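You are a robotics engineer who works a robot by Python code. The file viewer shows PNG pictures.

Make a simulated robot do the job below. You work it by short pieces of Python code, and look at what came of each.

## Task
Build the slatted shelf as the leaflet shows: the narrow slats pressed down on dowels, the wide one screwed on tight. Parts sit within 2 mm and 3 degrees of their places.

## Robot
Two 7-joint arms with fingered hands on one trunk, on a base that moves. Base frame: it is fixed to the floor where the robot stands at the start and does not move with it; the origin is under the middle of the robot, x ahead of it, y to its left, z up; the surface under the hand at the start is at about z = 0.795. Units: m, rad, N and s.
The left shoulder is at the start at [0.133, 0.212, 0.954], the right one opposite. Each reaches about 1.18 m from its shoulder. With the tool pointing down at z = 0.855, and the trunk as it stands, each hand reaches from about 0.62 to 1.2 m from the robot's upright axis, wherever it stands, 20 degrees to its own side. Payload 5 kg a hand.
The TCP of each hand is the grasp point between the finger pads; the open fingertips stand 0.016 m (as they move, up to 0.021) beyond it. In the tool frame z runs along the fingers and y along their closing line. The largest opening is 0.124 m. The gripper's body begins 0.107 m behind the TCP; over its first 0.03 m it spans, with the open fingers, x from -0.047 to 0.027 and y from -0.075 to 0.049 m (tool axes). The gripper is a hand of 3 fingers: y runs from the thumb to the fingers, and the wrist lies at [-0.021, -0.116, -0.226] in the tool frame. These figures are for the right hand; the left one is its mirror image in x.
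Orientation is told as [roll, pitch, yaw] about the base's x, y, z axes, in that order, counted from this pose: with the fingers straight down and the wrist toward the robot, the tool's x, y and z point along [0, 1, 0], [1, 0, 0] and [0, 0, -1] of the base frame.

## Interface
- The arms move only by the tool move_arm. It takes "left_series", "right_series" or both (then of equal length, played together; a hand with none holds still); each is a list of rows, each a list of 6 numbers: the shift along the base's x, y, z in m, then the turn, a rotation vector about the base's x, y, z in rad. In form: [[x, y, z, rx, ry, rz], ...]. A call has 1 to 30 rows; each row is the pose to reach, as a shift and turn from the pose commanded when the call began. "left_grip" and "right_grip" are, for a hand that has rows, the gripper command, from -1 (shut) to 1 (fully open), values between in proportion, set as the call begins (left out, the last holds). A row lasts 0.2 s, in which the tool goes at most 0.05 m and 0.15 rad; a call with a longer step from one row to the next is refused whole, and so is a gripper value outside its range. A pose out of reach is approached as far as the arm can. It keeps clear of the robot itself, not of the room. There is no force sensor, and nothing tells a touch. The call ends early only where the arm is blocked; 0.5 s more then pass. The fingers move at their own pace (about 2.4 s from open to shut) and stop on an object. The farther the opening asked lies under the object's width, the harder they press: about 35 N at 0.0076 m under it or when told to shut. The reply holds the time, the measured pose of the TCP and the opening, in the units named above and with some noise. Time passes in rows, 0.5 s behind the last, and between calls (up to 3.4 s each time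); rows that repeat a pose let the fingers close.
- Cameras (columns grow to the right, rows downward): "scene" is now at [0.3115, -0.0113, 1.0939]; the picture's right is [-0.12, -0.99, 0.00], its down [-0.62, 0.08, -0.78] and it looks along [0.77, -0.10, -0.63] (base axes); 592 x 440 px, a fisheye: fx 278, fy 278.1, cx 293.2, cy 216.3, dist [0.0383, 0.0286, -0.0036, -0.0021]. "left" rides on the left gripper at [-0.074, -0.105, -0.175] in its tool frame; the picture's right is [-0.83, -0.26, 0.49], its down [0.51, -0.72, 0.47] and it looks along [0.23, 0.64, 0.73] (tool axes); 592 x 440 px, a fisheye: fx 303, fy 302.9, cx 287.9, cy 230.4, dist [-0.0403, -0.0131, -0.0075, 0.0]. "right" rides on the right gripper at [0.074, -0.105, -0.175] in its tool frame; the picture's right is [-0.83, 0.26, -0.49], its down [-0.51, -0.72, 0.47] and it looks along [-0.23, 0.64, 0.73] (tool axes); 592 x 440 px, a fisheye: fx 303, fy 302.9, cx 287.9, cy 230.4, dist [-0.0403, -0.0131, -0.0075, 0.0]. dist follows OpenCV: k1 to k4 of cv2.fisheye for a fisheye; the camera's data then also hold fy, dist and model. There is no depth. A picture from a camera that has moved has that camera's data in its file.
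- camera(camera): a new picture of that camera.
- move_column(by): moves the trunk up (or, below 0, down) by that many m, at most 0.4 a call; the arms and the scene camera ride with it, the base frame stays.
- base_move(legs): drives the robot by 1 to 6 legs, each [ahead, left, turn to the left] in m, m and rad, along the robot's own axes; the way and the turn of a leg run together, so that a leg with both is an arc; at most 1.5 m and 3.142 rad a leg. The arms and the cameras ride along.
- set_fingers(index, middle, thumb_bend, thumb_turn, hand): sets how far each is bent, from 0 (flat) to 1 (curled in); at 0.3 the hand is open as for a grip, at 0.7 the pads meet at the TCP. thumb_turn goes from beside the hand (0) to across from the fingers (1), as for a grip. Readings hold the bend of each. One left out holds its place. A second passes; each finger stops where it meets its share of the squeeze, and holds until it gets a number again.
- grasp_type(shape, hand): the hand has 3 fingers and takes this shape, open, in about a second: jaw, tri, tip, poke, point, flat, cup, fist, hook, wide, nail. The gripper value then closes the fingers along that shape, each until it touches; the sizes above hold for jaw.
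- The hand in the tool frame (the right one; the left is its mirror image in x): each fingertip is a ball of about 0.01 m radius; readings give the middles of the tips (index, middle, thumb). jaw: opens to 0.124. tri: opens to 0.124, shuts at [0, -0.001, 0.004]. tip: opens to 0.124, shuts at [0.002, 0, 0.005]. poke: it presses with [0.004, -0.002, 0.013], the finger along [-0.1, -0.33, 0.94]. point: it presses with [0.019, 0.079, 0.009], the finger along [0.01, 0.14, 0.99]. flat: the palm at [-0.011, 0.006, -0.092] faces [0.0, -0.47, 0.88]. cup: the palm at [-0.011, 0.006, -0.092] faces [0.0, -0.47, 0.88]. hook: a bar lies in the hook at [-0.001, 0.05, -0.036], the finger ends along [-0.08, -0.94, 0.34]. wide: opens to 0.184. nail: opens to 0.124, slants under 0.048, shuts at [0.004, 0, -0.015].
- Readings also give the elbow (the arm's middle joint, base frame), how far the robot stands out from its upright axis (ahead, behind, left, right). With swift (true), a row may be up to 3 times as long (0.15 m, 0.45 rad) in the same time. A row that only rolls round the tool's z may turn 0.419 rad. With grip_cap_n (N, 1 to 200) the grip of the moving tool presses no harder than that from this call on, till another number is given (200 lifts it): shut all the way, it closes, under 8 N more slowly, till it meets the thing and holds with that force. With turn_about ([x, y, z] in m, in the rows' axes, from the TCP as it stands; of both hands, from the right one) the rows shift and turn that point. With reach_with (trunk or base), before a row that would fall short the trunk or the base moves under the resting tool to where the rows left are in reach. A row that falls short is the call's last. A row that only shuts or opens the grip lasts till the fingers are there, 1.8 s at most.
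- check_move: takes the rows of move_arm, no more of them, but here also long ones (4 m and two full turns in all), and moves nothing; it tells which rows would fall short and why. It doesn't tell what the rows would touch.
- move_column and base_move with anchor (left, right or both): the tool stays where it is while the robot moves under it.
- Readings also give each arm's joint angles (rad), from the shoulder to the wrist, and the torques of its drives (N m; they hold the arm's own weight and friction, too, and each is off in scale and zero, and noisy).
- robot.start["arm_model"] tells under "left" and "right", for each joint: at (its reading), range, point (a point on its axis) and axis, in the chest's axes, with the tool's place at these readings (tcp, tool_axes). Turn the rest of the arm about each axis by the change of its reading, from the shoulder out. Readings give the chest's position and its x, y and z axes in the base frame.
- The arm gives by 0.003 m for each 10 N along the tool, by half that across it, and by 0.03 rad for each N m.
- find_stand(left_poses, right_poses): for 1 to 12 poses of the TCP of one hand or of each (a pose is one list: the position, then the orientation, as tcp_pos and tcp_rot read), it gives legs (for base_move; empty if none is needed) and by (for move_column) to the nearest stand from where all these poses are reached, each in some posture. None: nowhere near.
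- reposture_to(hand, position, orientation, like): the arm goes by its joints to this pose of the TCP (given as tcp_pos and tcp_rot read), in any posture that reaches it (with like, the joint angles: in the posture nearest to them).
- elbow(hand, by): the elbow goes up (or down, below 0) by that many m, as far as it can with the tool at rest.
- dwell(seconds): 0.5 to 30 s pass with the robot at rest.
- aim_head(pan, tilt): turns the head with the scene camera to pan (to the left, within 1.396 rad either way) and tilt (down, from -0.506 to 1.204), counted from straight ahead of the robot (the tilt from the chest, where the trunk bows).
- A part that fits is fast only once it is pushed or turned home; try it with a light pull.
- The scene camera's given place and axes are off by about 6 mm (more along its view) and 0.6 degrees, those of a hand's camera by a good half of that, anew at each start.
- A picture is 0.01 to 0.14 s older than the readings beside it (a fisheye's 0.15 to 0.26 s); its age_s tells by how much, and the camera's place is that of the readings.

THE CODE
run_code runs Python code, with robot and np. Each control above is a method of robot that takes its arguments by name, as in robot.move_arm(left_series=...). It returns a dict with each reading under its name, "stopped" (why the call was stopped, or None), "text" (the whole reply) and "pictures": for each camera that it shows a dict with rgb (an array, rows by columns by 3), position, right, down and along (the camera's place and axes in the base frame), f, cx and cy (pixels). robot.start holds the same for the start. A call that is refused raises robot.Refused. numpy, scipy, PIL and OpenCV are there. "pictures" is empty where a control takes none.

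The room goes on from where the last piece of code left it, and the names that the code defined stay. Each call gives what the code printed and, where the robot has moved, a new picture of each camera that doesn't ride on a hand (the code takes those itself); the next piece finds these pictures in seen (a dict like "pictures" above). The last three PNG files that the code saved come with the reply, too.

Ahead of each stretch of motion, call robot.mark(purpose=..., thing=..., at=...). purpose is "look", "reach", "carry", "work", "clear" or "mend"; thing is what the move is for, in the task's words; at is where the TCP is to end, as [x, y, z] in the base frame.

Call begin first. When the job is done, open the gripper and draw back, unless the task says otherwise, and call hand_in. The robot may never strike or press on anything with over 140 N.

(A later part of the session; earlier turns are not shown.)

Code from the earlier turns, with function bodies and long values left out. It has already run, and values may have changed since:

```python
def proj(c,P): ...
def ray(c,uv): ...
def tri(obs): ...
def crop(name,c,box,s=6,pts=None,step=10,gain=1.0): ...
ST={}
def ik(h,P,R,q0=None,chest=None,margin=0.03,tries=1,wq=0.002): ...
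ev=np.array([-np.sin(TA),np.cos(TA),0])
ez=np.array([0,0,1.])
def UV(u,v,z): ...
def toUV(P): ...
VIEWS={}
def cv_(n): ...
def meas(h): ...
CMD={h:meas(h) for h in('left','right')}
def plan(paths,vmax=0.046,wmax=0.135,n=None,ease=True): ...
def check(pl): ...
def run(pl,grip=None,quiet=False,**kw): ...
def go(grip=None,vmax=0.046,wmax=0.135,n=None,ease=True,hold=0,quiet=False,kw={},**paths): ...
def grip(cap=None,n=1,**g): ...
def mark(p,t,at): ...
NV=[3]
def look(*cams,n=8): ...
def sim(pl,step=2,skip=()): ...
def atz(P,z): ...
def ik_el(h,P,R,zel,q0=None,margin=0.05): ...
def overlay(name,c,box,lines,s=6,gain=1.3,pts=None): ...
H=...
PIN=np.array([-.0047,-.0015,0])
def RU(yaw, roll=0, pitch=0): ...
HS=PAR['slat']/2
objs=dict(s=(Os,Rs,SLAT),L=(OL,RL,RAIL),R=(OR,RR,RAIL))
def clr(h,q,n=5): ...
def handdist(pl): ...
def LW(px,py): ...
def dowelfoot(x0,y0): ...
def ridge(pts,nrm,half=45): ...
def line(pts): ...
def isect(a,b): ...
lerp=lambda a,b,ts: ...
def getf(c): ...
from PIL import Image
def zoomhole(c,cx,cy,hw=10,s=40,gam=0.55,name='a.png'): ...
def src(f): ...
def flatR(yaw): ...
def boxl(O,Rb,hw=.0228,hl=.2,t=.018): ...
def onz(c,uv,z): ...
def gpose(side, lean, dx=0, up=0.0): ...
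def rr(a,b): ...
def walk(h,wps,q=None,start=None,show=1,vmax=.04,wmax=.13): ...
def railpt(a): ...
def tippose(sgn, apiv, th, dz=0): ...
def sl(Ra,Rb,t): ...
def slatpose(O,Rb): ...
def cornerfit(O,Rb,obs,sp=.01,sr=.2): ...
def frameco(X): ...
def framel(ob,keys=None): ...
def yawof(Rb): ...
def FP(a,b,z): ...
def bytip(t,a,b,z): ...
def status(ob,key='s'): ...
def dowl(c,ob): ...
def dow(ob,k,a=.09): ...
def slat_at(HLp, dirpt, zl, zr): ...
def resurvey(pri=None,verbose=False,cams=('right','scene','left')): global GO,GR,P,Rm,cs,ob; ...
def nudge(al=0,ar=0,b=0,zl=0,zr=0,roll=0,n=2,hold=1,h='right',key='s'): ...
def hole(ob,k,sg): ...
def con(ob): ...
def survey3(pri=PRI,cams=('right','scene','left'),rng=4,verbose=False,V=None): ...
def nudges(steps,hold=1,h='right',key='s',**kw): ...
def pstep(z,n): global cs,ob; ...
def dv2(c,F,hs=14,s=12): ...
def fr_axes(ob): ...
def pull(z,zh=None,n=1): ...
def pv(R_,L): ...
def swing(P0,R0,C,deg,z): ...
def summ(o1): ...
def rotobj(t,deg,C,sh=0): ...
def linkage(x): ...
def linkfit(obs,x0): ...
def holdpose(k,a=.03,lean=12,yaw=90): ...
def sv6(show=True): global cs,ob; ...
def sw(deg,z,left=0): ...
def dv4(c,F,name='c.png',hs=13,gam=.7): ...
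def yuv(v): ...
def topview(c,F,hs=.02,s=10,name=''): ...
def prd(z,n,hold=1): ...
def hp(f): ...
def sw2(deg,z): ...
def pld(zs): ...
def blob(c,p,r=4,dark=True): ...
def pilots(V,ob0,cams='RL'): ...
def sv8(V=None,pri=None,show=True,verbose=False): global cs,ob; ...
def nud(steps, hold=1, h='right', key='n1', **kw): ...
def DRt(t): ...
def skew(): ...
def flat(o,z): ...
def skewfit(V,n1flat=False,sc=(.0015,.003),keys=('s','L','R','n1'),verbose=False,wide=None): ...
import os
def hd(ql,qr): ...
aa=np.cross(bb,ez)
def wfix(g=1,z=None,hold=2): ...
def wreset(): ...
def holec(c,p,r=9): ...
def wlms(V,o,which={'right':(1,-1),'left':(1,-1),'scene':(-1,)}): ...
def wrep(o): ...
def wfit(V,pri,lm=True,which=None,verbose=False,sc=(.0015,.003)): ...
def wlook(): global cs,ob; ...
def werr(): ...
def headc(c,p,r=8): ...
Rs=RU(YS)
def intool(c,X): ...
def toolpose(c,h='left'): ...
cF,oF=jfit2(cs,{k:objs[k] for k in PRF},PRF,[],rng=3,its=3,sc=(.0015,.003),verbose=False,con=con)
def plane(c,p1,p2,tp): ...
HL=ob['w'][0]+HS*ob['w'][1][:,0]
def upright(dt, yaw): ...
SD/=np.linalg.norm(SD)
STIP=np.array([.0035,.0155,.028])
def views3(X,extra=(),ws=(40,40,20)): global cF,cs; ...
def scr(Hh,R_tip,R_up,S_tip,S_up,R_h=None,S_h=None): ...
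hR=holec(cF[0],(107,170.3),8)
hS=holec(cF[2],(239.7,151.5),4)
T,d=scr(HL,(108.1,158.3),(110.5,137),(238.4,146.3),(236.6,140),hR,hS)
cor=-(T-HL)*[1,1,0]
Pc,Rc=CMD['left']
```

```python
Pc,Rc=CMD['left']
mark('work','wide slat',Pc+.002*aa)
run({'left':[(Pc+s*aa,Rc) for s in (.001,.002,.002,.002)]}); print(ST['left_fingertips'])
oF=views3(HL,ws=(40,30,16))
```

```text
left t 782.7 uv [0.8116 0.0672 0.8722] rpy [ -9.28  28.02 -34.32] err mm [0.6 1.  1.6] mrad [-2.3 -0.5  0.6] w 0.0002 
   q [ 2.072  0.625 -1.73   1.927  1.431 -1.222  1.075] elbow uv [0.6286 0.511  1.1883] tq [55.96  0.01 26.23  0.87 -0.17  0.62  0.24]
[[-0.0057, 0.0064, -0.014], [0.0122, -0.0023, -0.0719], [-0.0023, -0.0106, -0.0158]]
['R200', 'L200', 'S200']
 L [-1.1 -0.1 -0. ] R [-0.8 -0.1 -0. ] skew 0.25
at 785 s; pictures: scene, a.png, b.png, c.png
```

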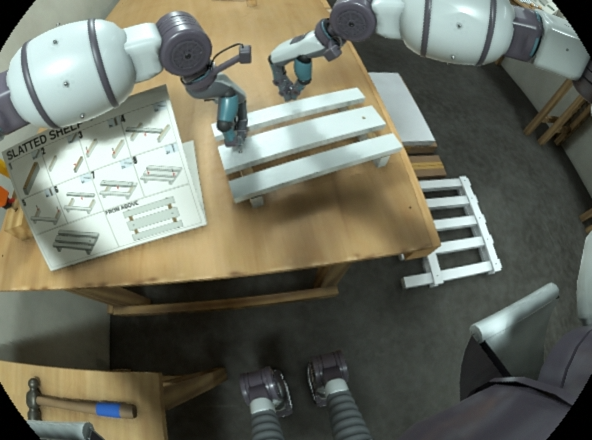

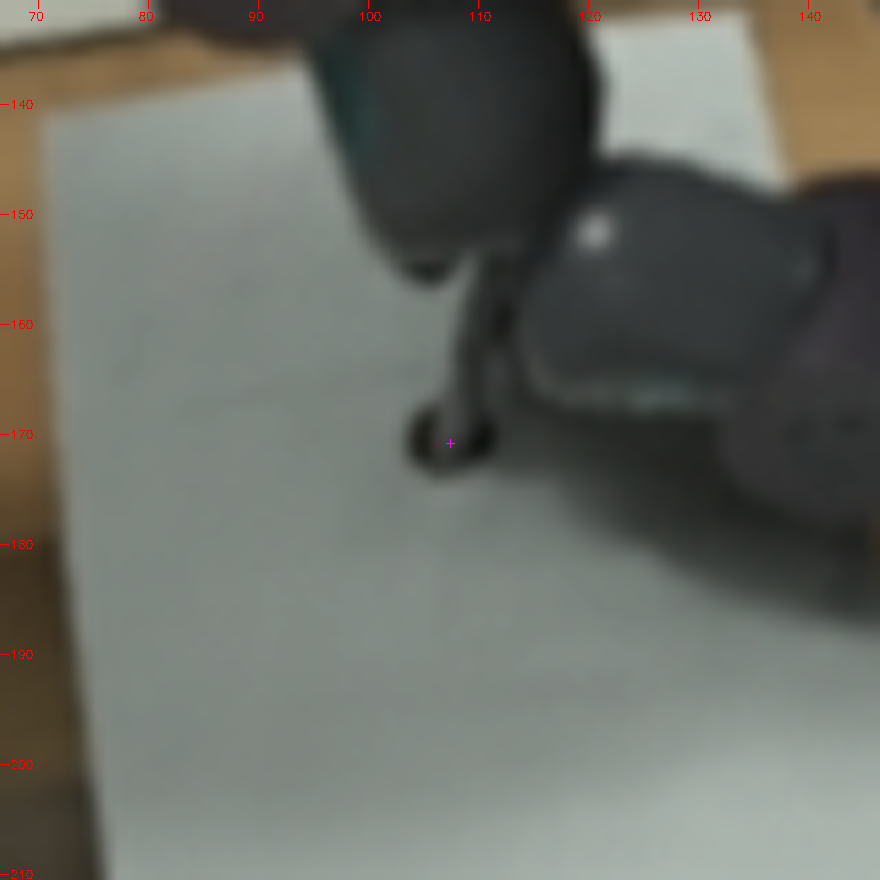

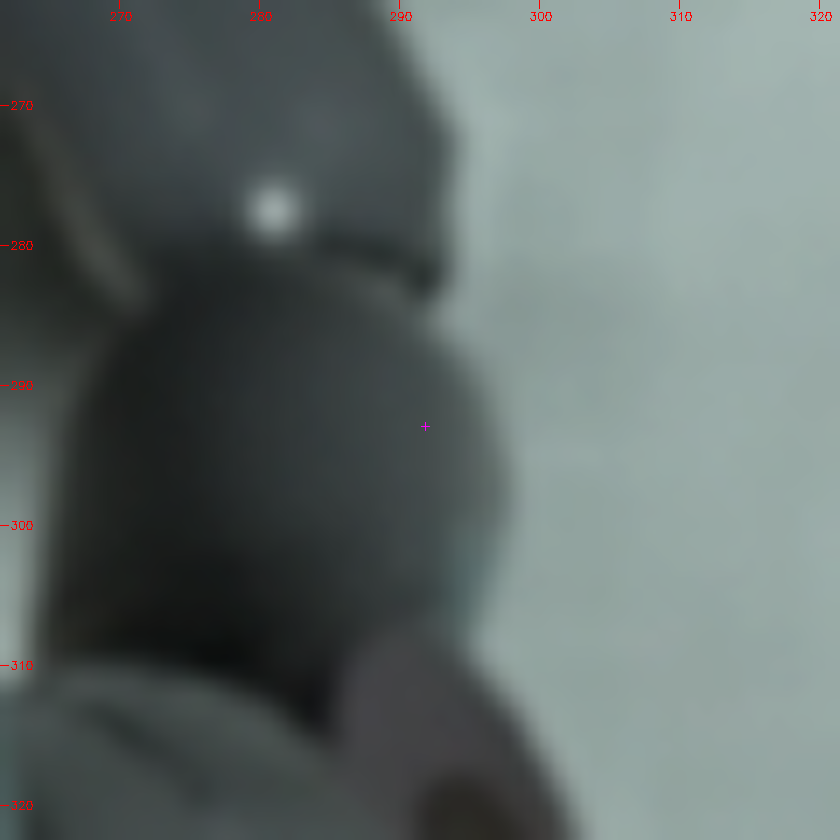

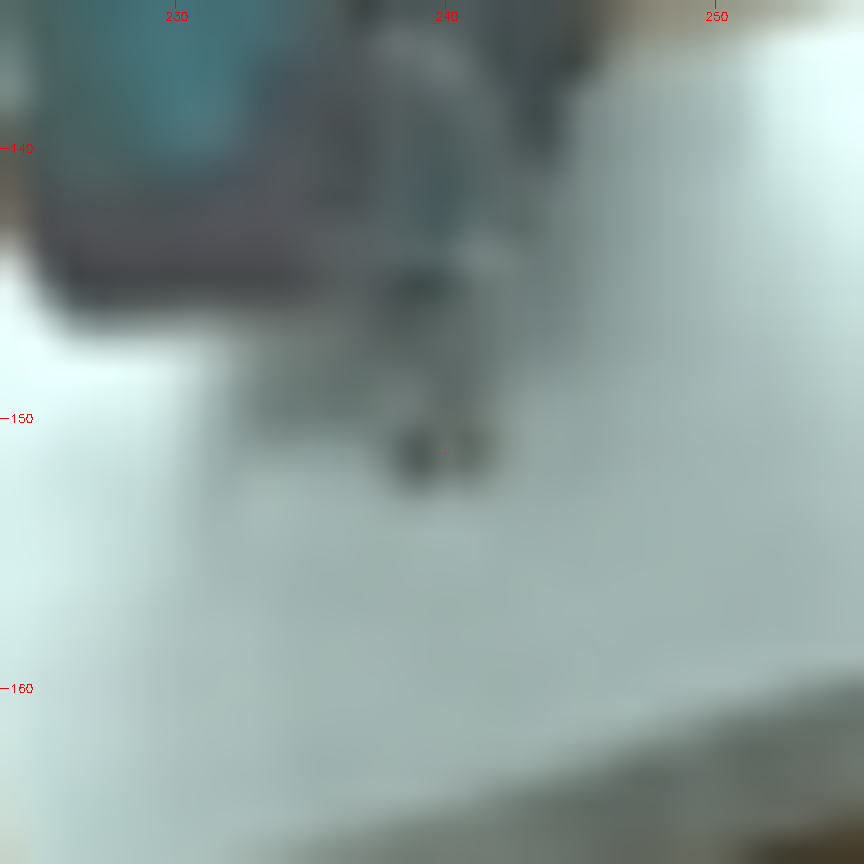

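```python
Pc,Rc=CMD['left']
run({'left':[(Pc+s*aa,Rc) for s in (.001,.001,.001)]}); print(ST['left_fingertips'])
oF=views3(HL,ws=(40,30,16)); os.remove('b.png'); os.remove('c.png')
```

```text
left t 788.1 uv [0.812  0.0659 0.8708] rpy [ -9.28  28.02 -34.32] err mm [ 0.1 -0.6  0.2] mrad [-2.3 -0.5  0.6] w 0.0002 
   q [ 2.072  0.623 -1.728  1.925  1.433 -1.222  1.073] elbow uv [0.6286 0.511  1.1883] tq [55.98  0.03 26.9   0.64 -0.24  0.73  0.21]
[[-0.0057, 0.0064, -0.014], [0.0122, -0.0023, -0.0719], [-0.0035, -0.0115, -0.016]]
['R201', 'L201', 'S201']
 L [-0.3 -0.  -0. ] R [-0.9 -0.  -0. ] skew 0.19
at 791 s; pictures: scene, a.png
```

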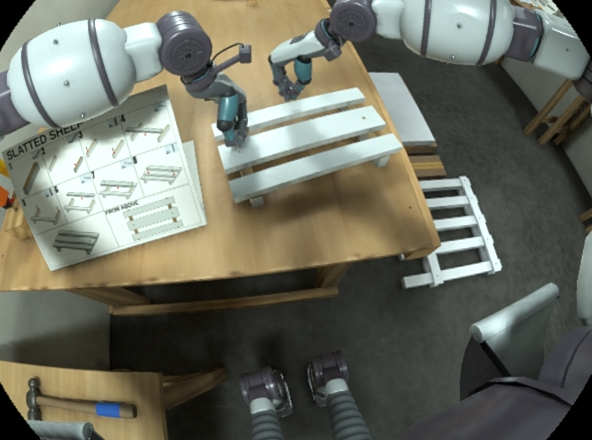

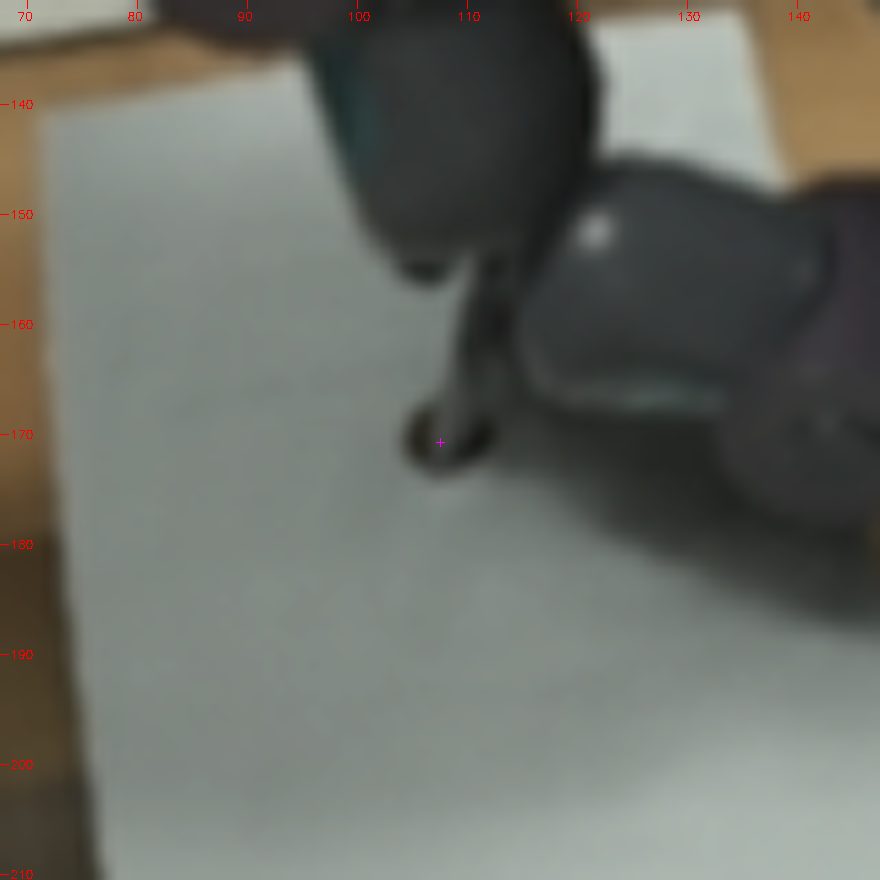

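```python
for k in oF: objs[k]=oF[k]
Pc,Rc=CMD['left']
mark('clear','screw',Pc+.04*ez)
run({'left':[(Pc+z*ez-.001*aa,Rc) for z in (.0015,.003,.004)]},{'left':2*.011/.124-1},quiet=True)
run({'left':[(Pc+z*ez,Rc) for z in (.008,.016,.028,.04,.04)]},{'left':2*.02/.124-1})
oF=views3(HL,[HL+.02*ez],ws=(40,40,16))
```

```text
left t 793.2 uv [0.8125 0.0692 0.9107] rpy [ -9.28  28.02 -34.32] err mm [0.5 2.8 0.1] mrad [-2.3 -0.5  0.6] w 0.0207 
   q [ 2.115  0.632 -1.698  1.936  1.487 -1.26   1.066] elbow uv [0.6263 0.5144 1.2078] tq [55.84 -1.16 27.02 -0.14  0.11  0.54  0.17]
['R202', 'L202', 'S202']
 L [-0.3  0.1  0. ] R [-0.9  0.1 -0. ] skew 0.17
at 796 s; pictures: scene, a.png, b.png, c.png
```

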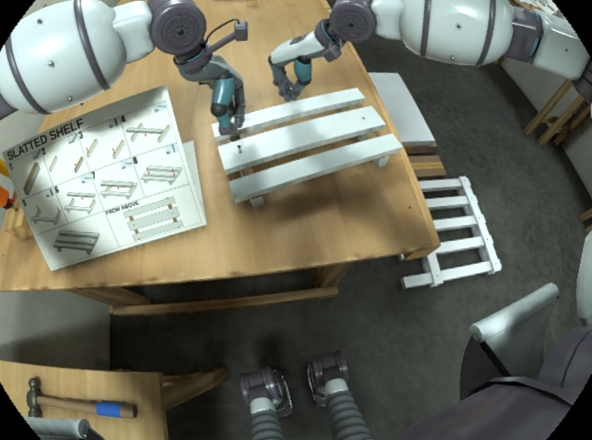

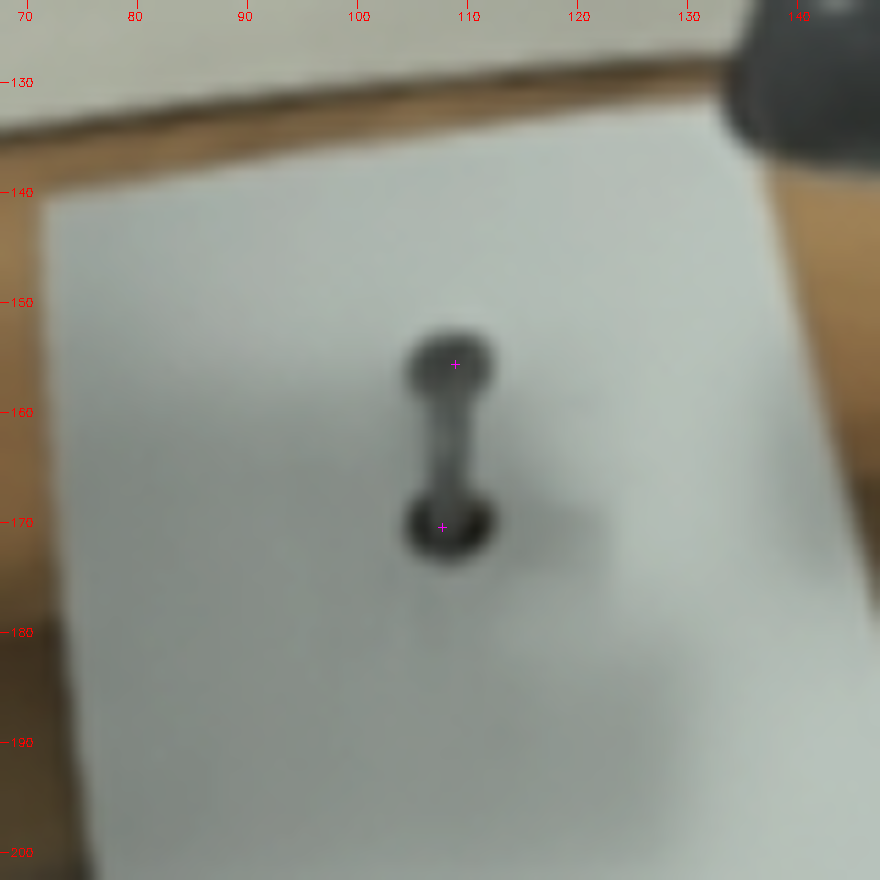

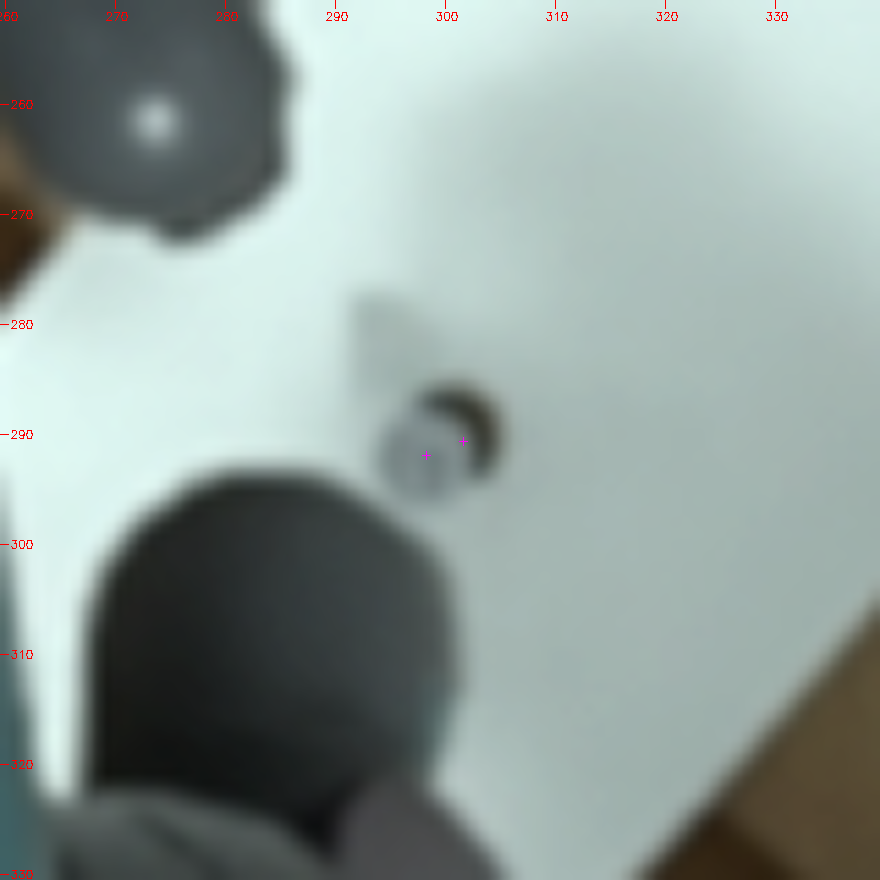

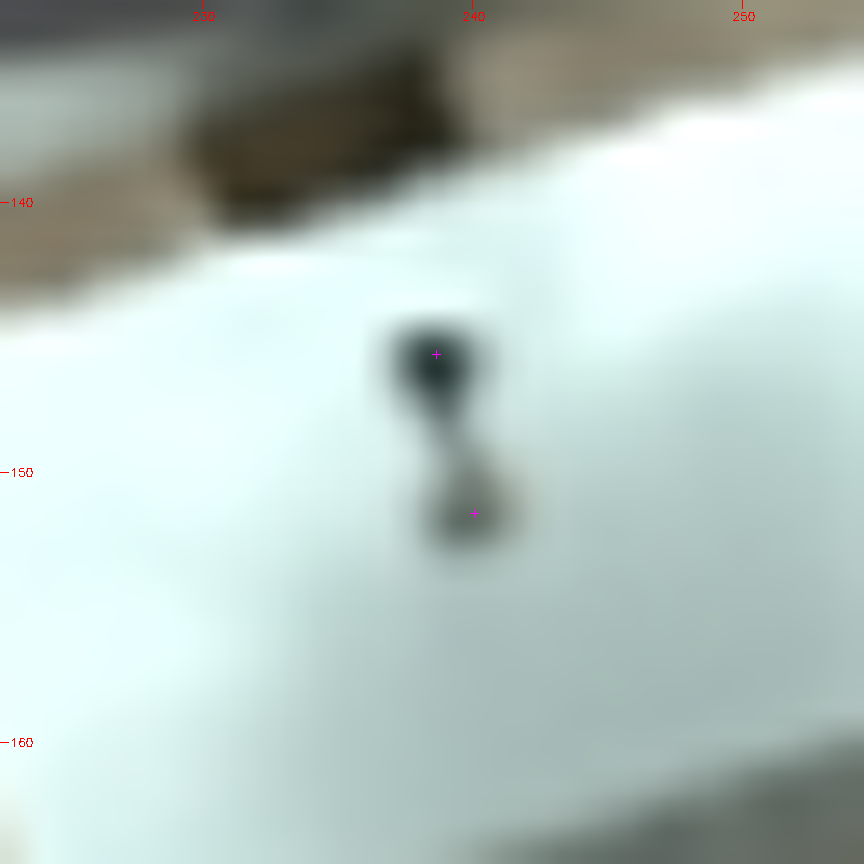

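```python
for k in oF: objs[k]=oF[k]
ob=oF; HL=ob['w'][0]+HS*ob['w'][1][:,0]; HR_=ob['w'][0]-HS*ob['w'][1][:,0]
PoB=UV(1.005,-.36,.895); RoB=RU(58)
Pp=atz(H['E'],.8275)-Rs@PIN
lp=plan({'left':[(UV(.83,.07,.99),upright(np.array([.07,.24,.97]),-3)),(UV(.89,.115,1.075),RU(12)),(UV(.975,.24,1.09),RU(25)),(UV(1.0,.49,1.075),RU(50)),(atz(Pp,1.0)-.012*ev,Rs),(atz(Pp,.90),Rs),(atz(Pp,.848),Rs)]})['left']
rp=plan({'right':[(PoB,RoB)]},n=12)['right']; rp=rp+[rp[-1]]*(len(lp)-len(rp))
al_={'left':lp,'right':rp}; print(len(lp)); sim(al_); handdist(al_); check(al_)
q,p=walk('left',lp[3::3]+[(atz(Pp,.824),Rs)],show=100); print(clr('left',q,5))
qB,_=walk('right',[(PoB,RoB)],show=100)
for y in (-30,-10,10,30):
    Rt=upright(SD,y); Pt=HR_+.0*ez-Rt@STIP; ql,e=ik_el('left',Pt,Rt,1.22); print(y,np.round(ql,2),round(e*1e3,1),hd(ql,qB),clr('left',ql,2))
```

```text
24
left ['89 hand/le', '80 fing/le', '77 fing/le', '71 thumb/le', '104 thumb/le', '127 thumb/le', '142 thumb/le', '141 thumb/le', '131 elb/wa', '91 thumb/ye', '60 hand/ye', '35 fore/or', '35 fore/or'] 
  q [ 2.0903  1.0765 -1.857   1.4002  0.9465 -1.1498  1.483 ] elbow [0.4588 0.6472 1.1946]
right ['251 fing/le', '309 fing/le', '366 fing/le', '424 fing/le', '481 fing/le', '512 fing/le', '512 fing/le', '512 fing/le', '512 fing/le', '512 fing/le', '512 fing/le', '512 fing/le', '512 fing/le'] 
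  q [ 2.067   1.2257 -1.7178  1.5313  2.011  -0.8904 -0.775 ] elbow [ 0.5507 -0.6174  1.1949]
['70 fing/fing', '104 fing/fing', '139 fing/fing', '176 fing/fing', '223 fing/fing', '275 fing/fing', '283 upper/upper', '283 upper/upper', '283 upper/upper', '283 upper/upper', '283 upper/upper', '283 upper/upper', '283 upper/upper', '283 upper/upper', '283 upper/upper', '283 upper/upper', '283 upper/upper', '283 upper/upper', '283 upper/upper', '283 upper/upper', '283 upper/upper', '283 upper/upper', '283 upper/upper', '283 upper/upper']
every row is in reach
left fingertips at the last pose, as now bent (base frame): [[1.166, 0.289, 0.863], [1.136, 0.288, 0.905], [1.133, 0.265, 0.865]]
right fingertips at the last pose, as now bent (base frame): [[0.796, -0.7, 0.89], [0.807, -0.723, 0.893], [0.795, -0.714, 0.893]]
0 [0.816 0.068 0.95 ] [ 2.18  0.64 -1.68  2.    1.43 -1.29  1.18] dq 0.12 e 0.0 79 hand/le el [0.62 0.52 1.24]
24 [0.959 0.69  0.824] [ 2.07  1.06 -1.88  1.38  0.94 -1.12  1.51] dq 0.05 e 0.0 19 fore2/le el [0.46 0.64 1.19]
['19 fore2/leaflet', '20 fore/orange', '34 fore/leaflet', '41 fore2/orange', '44 hand/leaflet']
0 [ 0.944 -0.1    0.895] [ 2.16  1.   -1.84  1.89  1.5  -0.71  0.06] dq 0.13 e 0.0 247 fing/le el [ 0.64 -0.55  1.21]
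7 [ 1.005 -0.36   0.895] [ 2.07  1.23 -1.72  1.53  2.01 -0.89 -0.78] dq 0.11 e 0.0 512 fing/le el [ 0.55 -0.62  1.2 ]
-30 [ 2.14 -0.06 -1.8   1.3   1.69 -1.16  0.74] 0.0 30 fing/fing ['178 elb/leaflet', '178 upper/leaflet']
-10 [ 2.14 -0.03 -1.79  1.37  1.58 -1.18  1.16] 0.0 49 fing/fing ['176 elb/leaflet', '176 upper/leaflet']
10 [ 2.14 -0.01 -1.78  1.44  1.49 -1.22  1.58] 0.0 76 fing/fing ['176 elb/leaflet', '176 upper/leaflet']
30 [ 2.14 -0.01 -1.78  1.48  1.44 -1.29  1.98] 0.0 96 cam/cam ['176 upper/leaflet', '176 elb/leaflet']
at 798 s; pictures: scene
```

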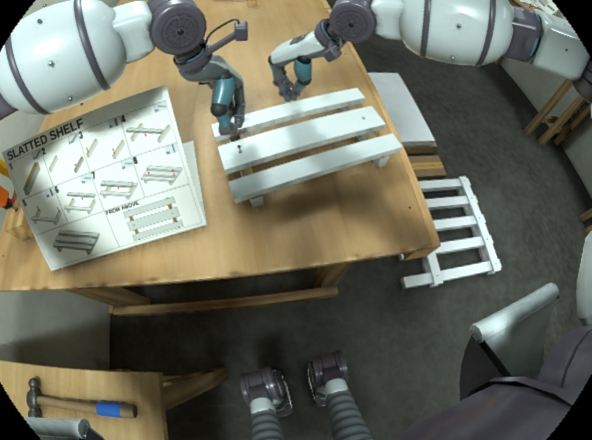

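```python
for y in (60,68,75):
    Pq=atz(H['E'],.824)-RU(y)@PIN; qq,e=ik('left',Pq,RU(y),q,wq=.001); print(y,clr('left',qq,4))
Rs=RU(66); Pp=atz(H['E'],.8275)-Rs@PIN
lp=plan({'left':[(UV(.83,.07,.99),upright(np.array([.07,.24,.97]),-3)),(UV(.89,.115,1.075),RU(12)),(UV(.975,.24,1.09),RU(25)),(UV(1.0,.49,1.075),RU(52)),(atz(Pp,1.0)-.012*ev,Rs),(atz(Pp,.90),Rs),(atz(Pp,.848),Rs)]})['left']
rp=rp[:12]+[rp[-1]]*(len(lp)-12)
mark('reach','screw',Pp)
run({'left':lp[:-3],'right':rp[:-3]})
q,p=walk('left',[(atz(Pp,.824),Rs)],show=100); dd=clr('left',q,4); print(dd)
if int(dd[0].split()[0])>=17:
    run({'left':lp[-3:]+[lp[-1]]*2})
c=cv_(look('left')); overlay('a.png',c,(240,220,380,360),[],s=7,pts=[H['E']])
```

```text
60 ['19 fore2/leaflet', '20 fore/orange', '34 fore/leaflet', '41 fore2/orange']
68 ['22 fore2/leaflet', '25 fore/orange', '27 fore/leaflet', '48 fore2/orange']
75 ['22 fore/leaflet', '25 fore2/leaflet', '28 fore/orange', '55 fore2/orange']
left t 802.7 uv [0.9601 0.6898 0.9401] rpy [ 0.17 -0.11 43.77] err mm [1.9 2.4 1.5] mrad [ 3.1  1.9 -3.9] w 0.0206 
   q [ 2.183  1.075 -1.815  1.415  0.99  -1.326  1.485] elbow uv [0.461  0.6496 1.2266] tq [51.53 -3.71 25.88 -2.05 -1.26  0.38  0.35]
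right t 802.7 uv [ 1.0058 -0.3616  0.8961] rpy [-0.06 -0.06 35.98] err mm [ 0.8 -1.6  1.1] mrad [ 0.3 -1.4 -0.3] w 0.0001 
   q [ 2.072  1.223 -1.74   1.527  2.019 -0.88  -0.785] elbow uv [ 0.5518 -0.618   1.1987] tq [24.23 -0.38 13.75  0.19  0.98  1.21  0.18]
0 [0.958 0.688 0.9  ] [ 2.14  1.07 -1.83  1.41  0.97 -1.28  1.53] dq 0.05 e 0.0 64 hand/ye el [0.46 0.65 1.21]
2 [0.958 0.689 0.824] [ 2.04  1.04 -1.86  1.36  0.93 -1.18  1.6 ] dq 0.05 e 0.0 21 fore2/le el [0.47 0.64 1.19]
['21 fore2/leaflet', '24 fore/orange', '29 fore/leaflet', '47 fore2/orange']
left t 804.1 uv [0.9613 0.691  0.8492] rpy [ 0.17 -0.11 43.66] err mm [3.  1.8 1.2] mrad [ 3.1  1.9 -5.9] w 0.0206 
   q [ 2.058  1.047 -1.829  1.37   0.937 -1.216  1.56 ] elbow uv [0.4684 0.6431 1.1957] tq [52.77  1.49 25.05 -1.75 -1.26  0.21  0.34]
['L203']
at 805 s; pictures: scene, a.png
```

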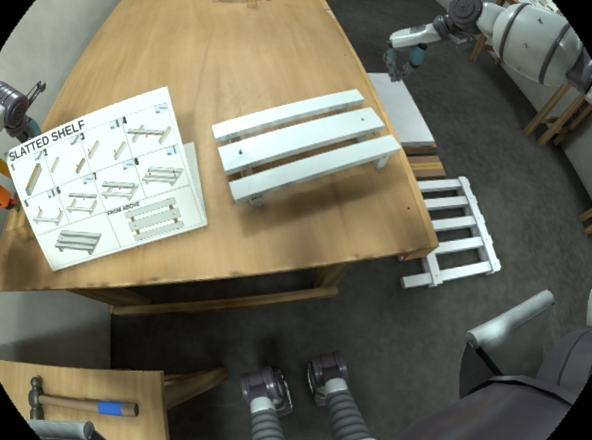

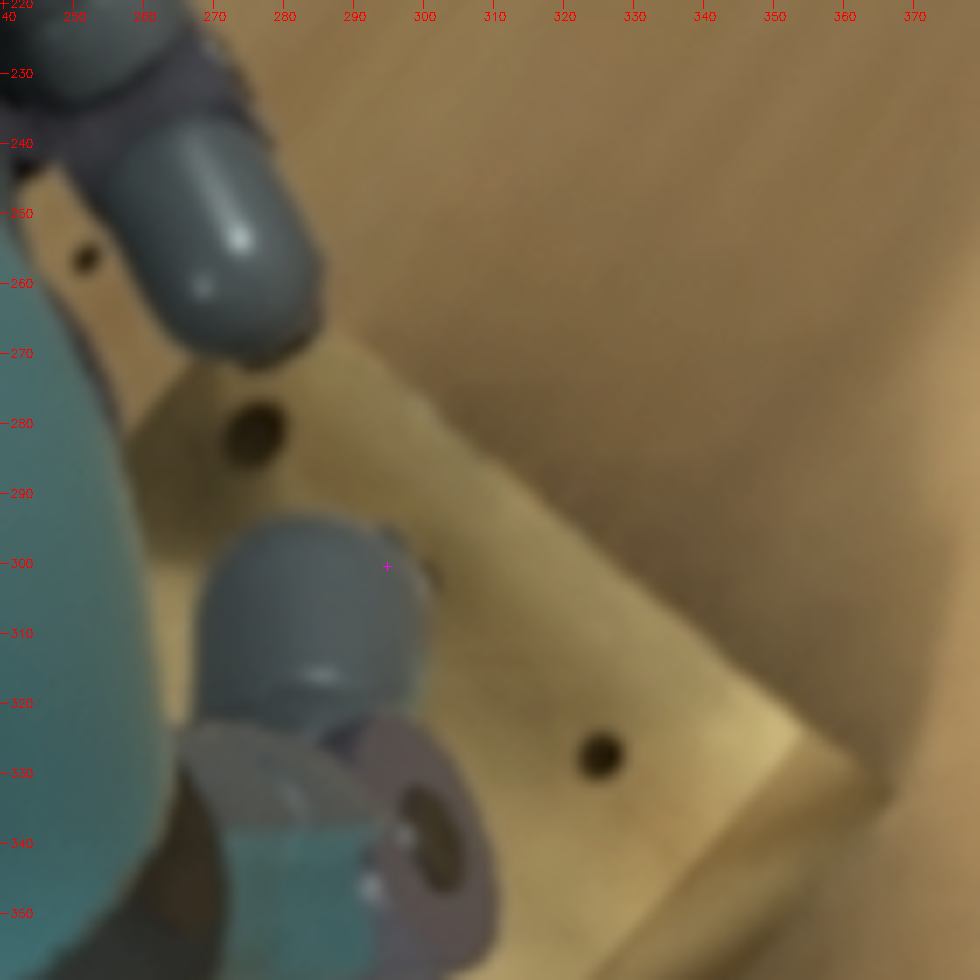

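```python
c=cv_(look('left')); b1=blob(c,(275.8,281.7),7); b2=blob(c,(325.2,327.6),6)
X=atz((onz(c,b1,.831)+onz(c,b2,.831))/2,.839); print(b1,b2,toUV(X),np.linalg.norm(onz(c,b1,.831)-onz(c,b2,.831))); t=intool(c,X); print(t*1e3)
Pp2=X-Rs@(PIN+[0,-.001,0]); print(toUV(Pp2-CMD['left'][0])*1e3)
go(left=[(atz(Pp2,.836),Rs),(atz(Pp2,.8255),Rs)],vmax=.01,hold=2)
c=cv_(look('left')); overlay('a.png',c,(240,220,380,360),[],s=6,pts=[X]); print(ST['left_fingertips'])
```

```text
['L204']
[275.0383 282.2407] [325.4559 327.482 ] [0.9612 0.6871 0.839 ] 0.06036096812496073
[-1.5141 -3.6721 10.1882]
[-0.4144  2.0152 -9.    ]
left t 809.2 uv [0.9569 0.6923 0.8273] rpy [ 0.06 -0.11 43.77] err mm [-1.   1.   1.8] mrad [ 2.2  0.1 -3.9] w 0.0205 
   q [ 2.035  1.042 -1.847  1.36   0.927 -1.183  1.585] elbow uv [0.4711 0.6429 1.1869] tq [51.    1.4  23.39 -1.   -0.85  0.14  0.31]
['L205']
[[-0.0056, 0.0205, -0.0151], [0.0126, -0.0043, -0.0573], [-0.0029, -0.0203, -0.0171]]
at 810 s; pictures: scene, a.png
```

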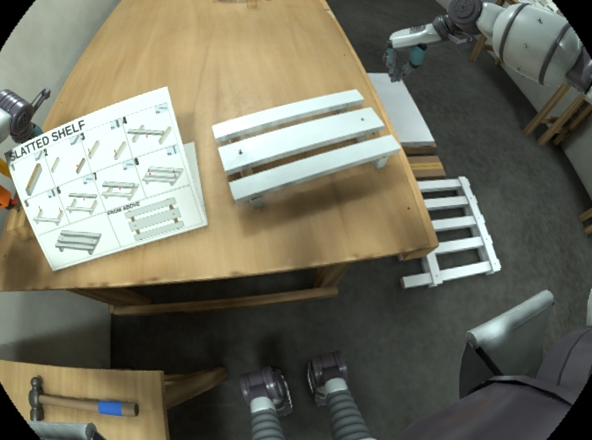

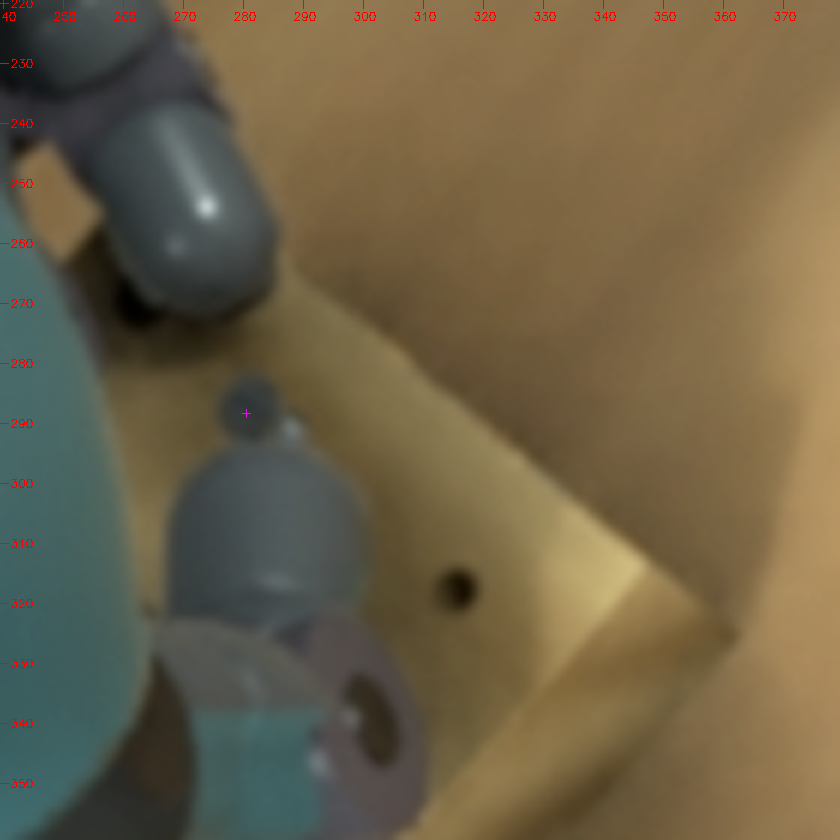

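```python
X=onz(c,np.array([280.8,287.5]),.839); t=intool(c,X); print(t*1e3)
P,Rm=meas('left'); cor=Rm@((t-PIN)*[1,1,0]); print(toUV(cor)*1e3)
Pp3=atz(CMD['left'][0]+cor*.6,.824)
run({'left':[(Pp3,Rs)]*2},quiet=True)
grip(cap=8,left=-1); ft=np.array(ST['left_fingertips']); print(ft)
if ft[0,1]-ft[2,1]>.019:
    mark('carry','screw',atz(Pp3,.875))
    run({'left':[(atz(Pp3,z),Rs) for z in (.829,.836,.844,.852,.860,.868,.876,.876)]})
    print(ST['left_fingertips'])
c=cv_(look('left')); overlay('a.png',c,(240,220,380,360),[],s=7,pts=[H['E'],H['F']])
```

```text
[ -6.3319  -2.4704 -11.7113]
[ 1.09   -1.5546 -0.0036]
left t 814.6 uv [0.9587 0.6913 0.8255] rpy [ 0.06 -0.11 43.66] err mm [0.1 0.9 1.5] mrad [ 2.2  0.1 -5.9] w 0.0038 
   q [ 2.032  1.038 -1.847  1.356  0.927 -1.183  1.587] elbow uv [0.4761 0.6385 1.1888] tq [49.85  1.03 22.93 -2.04 -0.75 -0.04  0.24]
[[-0.0066  0.0087 -0.0147]
 [ 0.0132 -0.0039 -0.0644]
 [-0.0028 -0.0143 -0.0174]]
left t 816.5 uv [0.9585 0.6919 0.8763] rpy [ 0.17 -0.11 43.66] err mm [-0.1  1.6  0.3] mrad [ 3.1  1.9 -5.9] w 0.0001 
   q [ 2.084  1.063 -1.82   1.391  0.948 -1.246  1.541] elbow uv [0.4649 0.6435 1.205 ] tq [52.75 -1.17 26.19 -2.1  -1.09  0.11  0.28]
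[[-0.0056, 0.0071, -0.0148], [0.0137, -0.0036, -0.0659], [-0.0027, -0.0121, -0.0172]]
['L206']
at 817 s; pictures: scene, a.png
```

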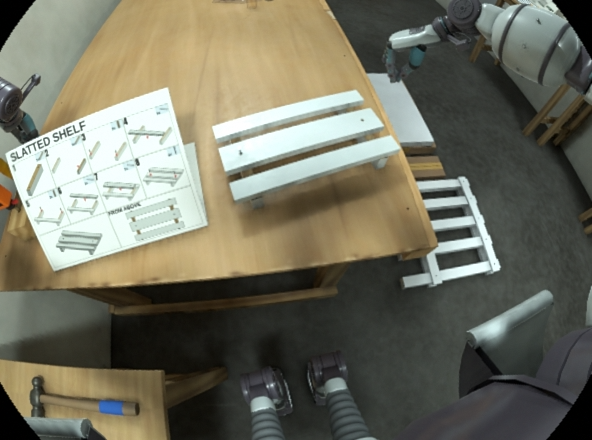

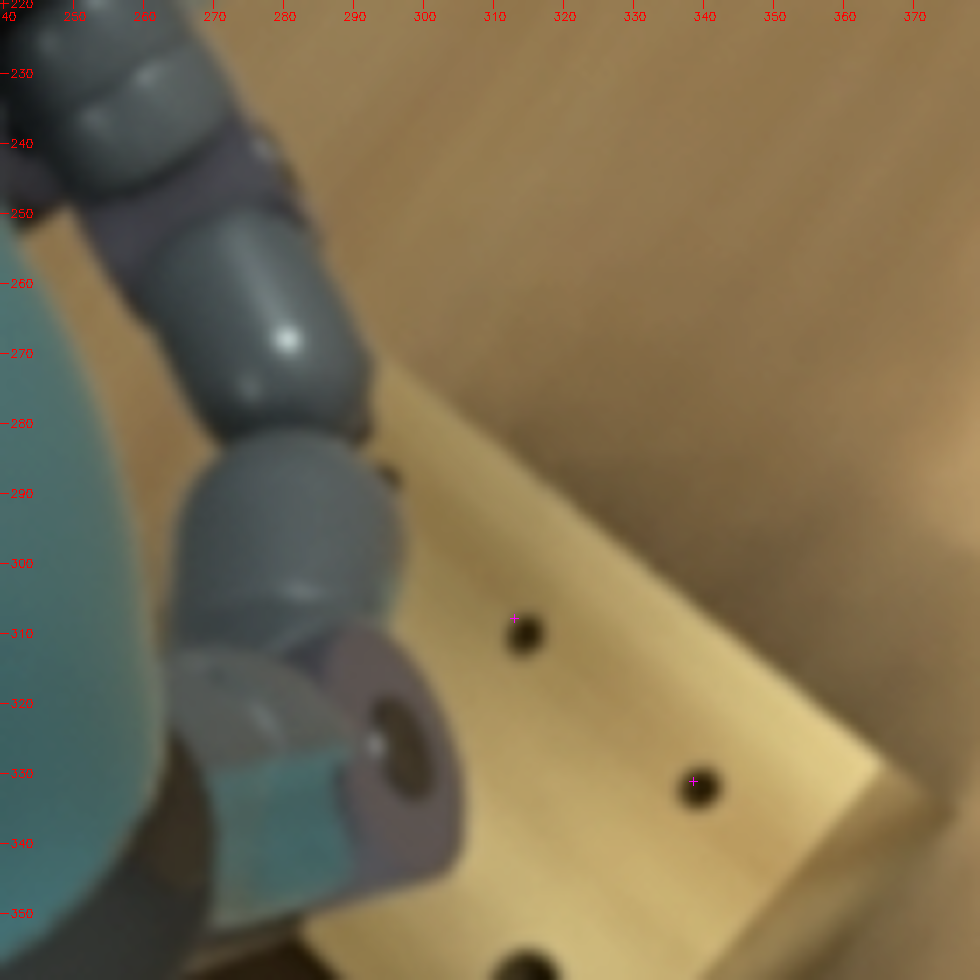

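```python
r=robot.camera(camera='left'); print(r['text'][:1500])
print(ST['clock'],toUV(CMD['left'][0]),toUV(CMD['right'][0]),NV)
c=cv_(look('left')); overlay('a.png',c,(240,220,380,360),[],s=7,pts=[H['E'],H['F']])
```

```text
taken
816.5 [0.9586 0.6904 0.876 ] [ 1.005 -0.36   0.895] [207]
['L207']
at 820 s; pictures: a.png
```

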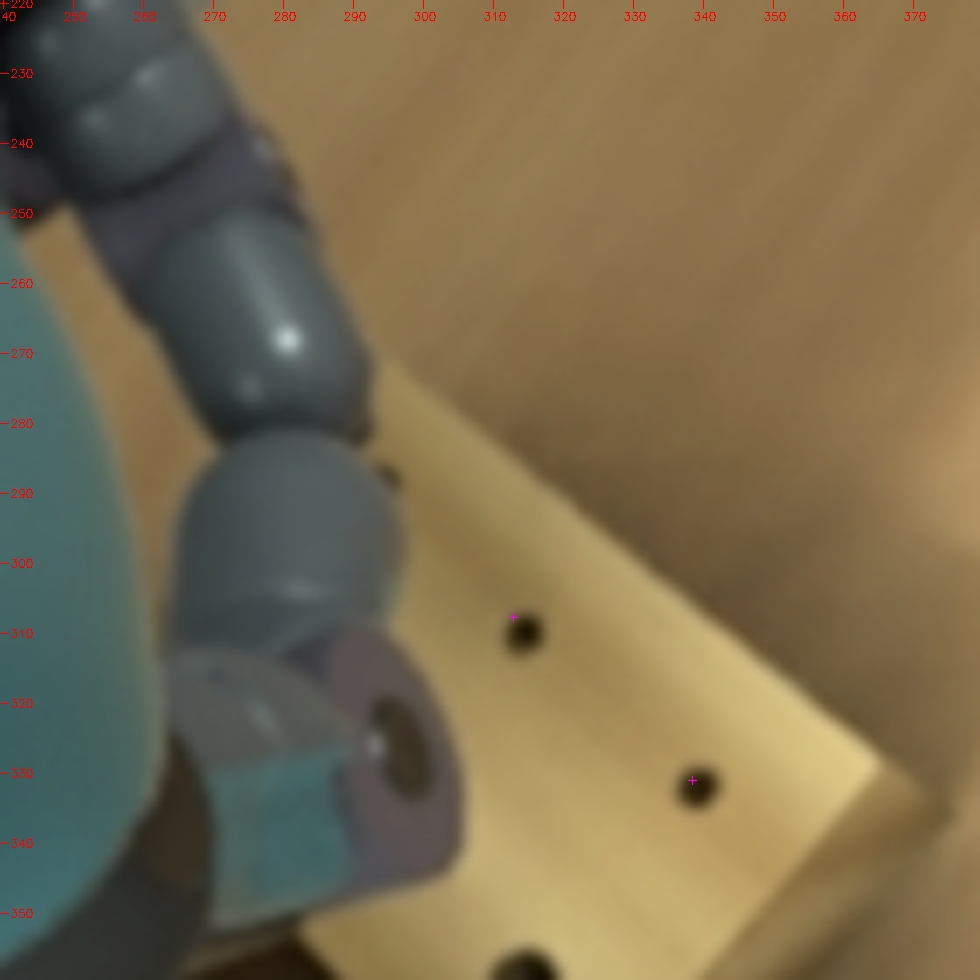

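```python
mark('carry','screw',HR_+.04*ez)
go(left=[(atz(Pp3,.96),Rs),(UV(.975,.61,1.03),RU(57)),(UV(.995,.48,1.075),RU(42))],vmax=.04,hold=1)
cs=look('left','scene')
P,Rm=meas('left'); pts=np.array([P+Rm@np.array([-.005,-.002,-.014]),P+Rm@np.array([.004,.0158,.0262])])
ims=[]
for c in cs+[VIEWS['S195']]:
    m=proj(c,pts).mean(0).round().astype(int); print(m); m=np.clip(m,[30,30],[560,408]); ims.append(crop(None,c,(m[0]-30,m[1]-30,m[0]+30,m[1]+30),9,pts=proj(c,pts),gain=1.2))
Image.fromarray(np.hstack(ims)).save('b.png'); print(ST['left_fingertips'])
```

```text
left t 822.7 uv [0.9967 0.4813 1.0731] rpy [-0.11  0.11 20.05] err mm [ 1.7  1.3 -1.9] mrad [-2.8  0.1  0.9] w 0.0001 
   q [ 2.342  0.958 -1.737  1.635  1.1   -1.426  1.316] elbow uv [0.5007 0.6178 1.2803] tq [53.81 -8.22 27.92 -3.05 -1.06  0.58  0.24]
['L208', 'S208']
[287 287]
[58 64]
[58 64]
[[-0.0057, 0.0058, -0.0144], [0.0137, -0.0036, -0.0659], [-0.0019, -0.0117, -0.0168]]
at 824 s; pictures: scene, b.png
```

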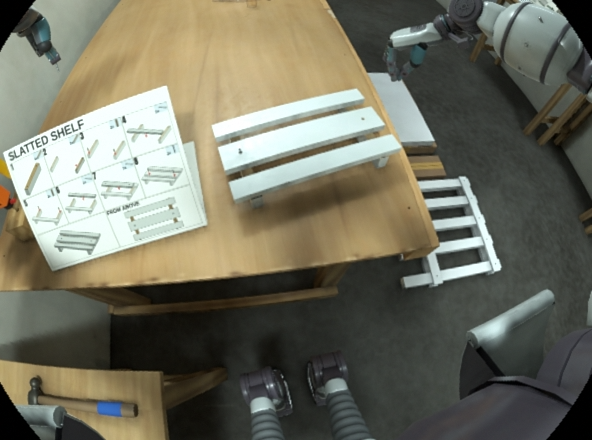

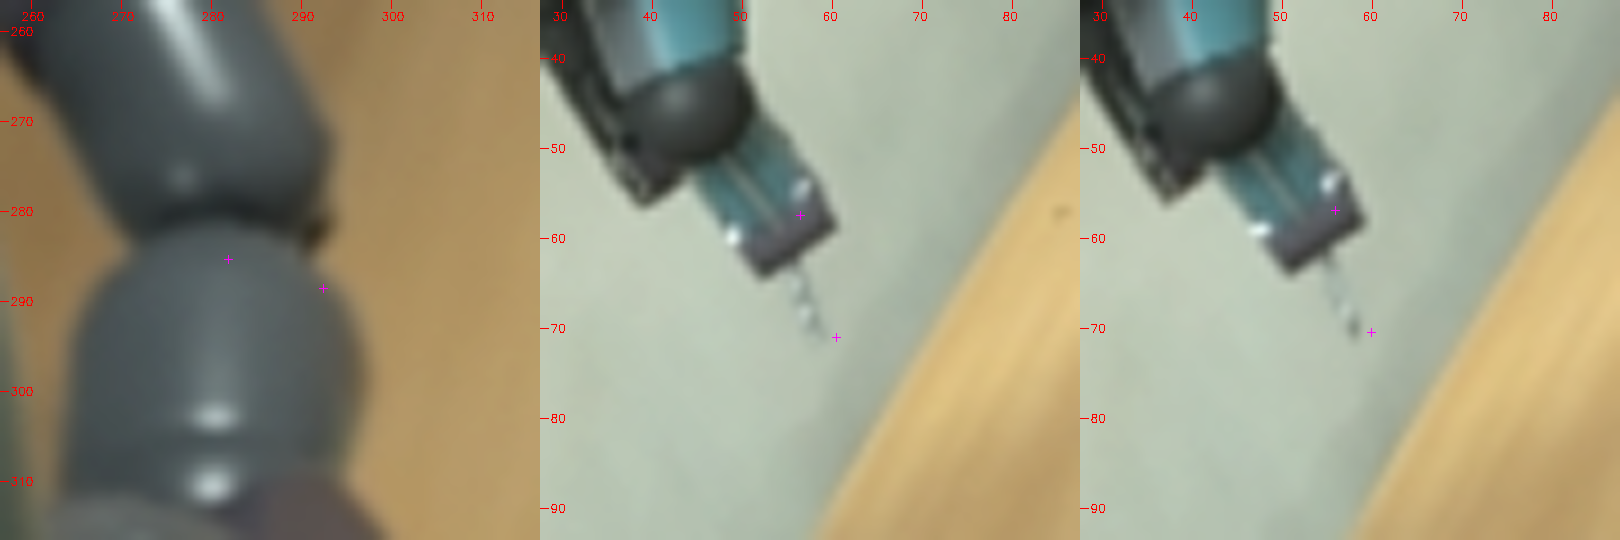

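```python
SD2=np.array([.19,.46,.867]); SD2/=np.linalg.norm(SD2); STIP2=np.array([.006,.0155,.026])
Rt=upright(SD2,3); Pt=HR_+.02*ez-Rt@STIP2
mid=lambda s,y: upright(SD2*s+np.array([0,0,1-s]),y)
pl=plan({'left':[(UV(.975,.24,1.085),mid(.15,28)),(UV(.93,.0,1.03),mid(.55,14)),(atz(Pt,.955)+.04*ev,mid(.95,5)),(Pt,Rt)]},vmax=.042,wmax=.1)
sim(pl); ql,qr=handdist(pl); check(pl)
```

```text
left ['125 thumb/le', '109 thumb/le', '91 thumb/le', '79 thumb/le', '111 thumb/le', '166 fing/le', '193 fore/le', '182 fore/le', '160 elb/le', '144 upper/le', '144 elb/le'] 
  q [ 2.0367  0.0289 -1.6344  1.4547  1.3987 -1.289   1.4455] elbow [0.7289 0.2499 1.1809]
['283 upper/upper', '283 upper/upper', '283 upper/upper', '283 upper/upper', '283 upper/upper', '283 upper/upper', '283 upper/upper', '283 upper/upper', '283 upper/upper', '283 upper/upper', '283 upper/upper', '283 upper/upper', '257 fing/fing', '220 fing/fing', '187 fing/fing', '156 fing/fing', '125 fing/fing', '95 fing/fing', '79 fing/fing', '71 fing/fing']
every row is in reach
left fingertips at the last pose, as now bent (base frame): [[0.74, -0.555, 0.914], [0.763, -0.533, 0.96], [0.727, -0.546, 0.924]]
at 826 s; pictures: scene
```

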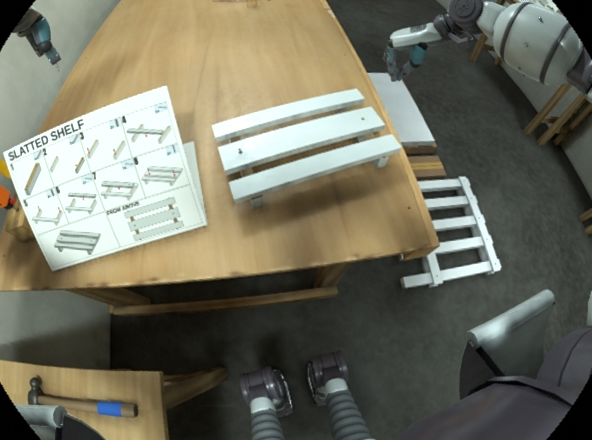

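```python
mark('carry','screw',Pt)
pl['left']+=[pl['left'][-1]]*2
run(pl); print(ST['left_fingertips'])
P,Rm=meas('left'); oF=views3(HR_,[P+Rm@STIP2,P+Rm@(STIP2-.03*SD2)])
```

```text
left t 830.9 uv [ 0.8813 -0.2354  0.9028] rpy [-12.43  27.44 -22.  ] err mm [-0.5 -0.3 -0.9] mrad [-1.1  0.8  1. ] w 0.0001 
   q [ 2.019  0.028 -1.625  1.457  1.382 -1.297  1.447] elbow uv [0.7286 0.2482 1.178 ] tq [62.4  -0.78 26.62  1.09 -0.3   0.71  0.22]
[[-0.0067, 0.0045, -0.0155], [0.0133, -0.0026, -0.0712], [-0.0034, -0.0097, -0.0168]]
['R209', 'L209', 'S209']
 L [-0.2 -0.1  0. ] R [-0.6 -0.1  0. ] skew 0.09
at 831 s; pictures: scene, a.png, b.png, c.png
```

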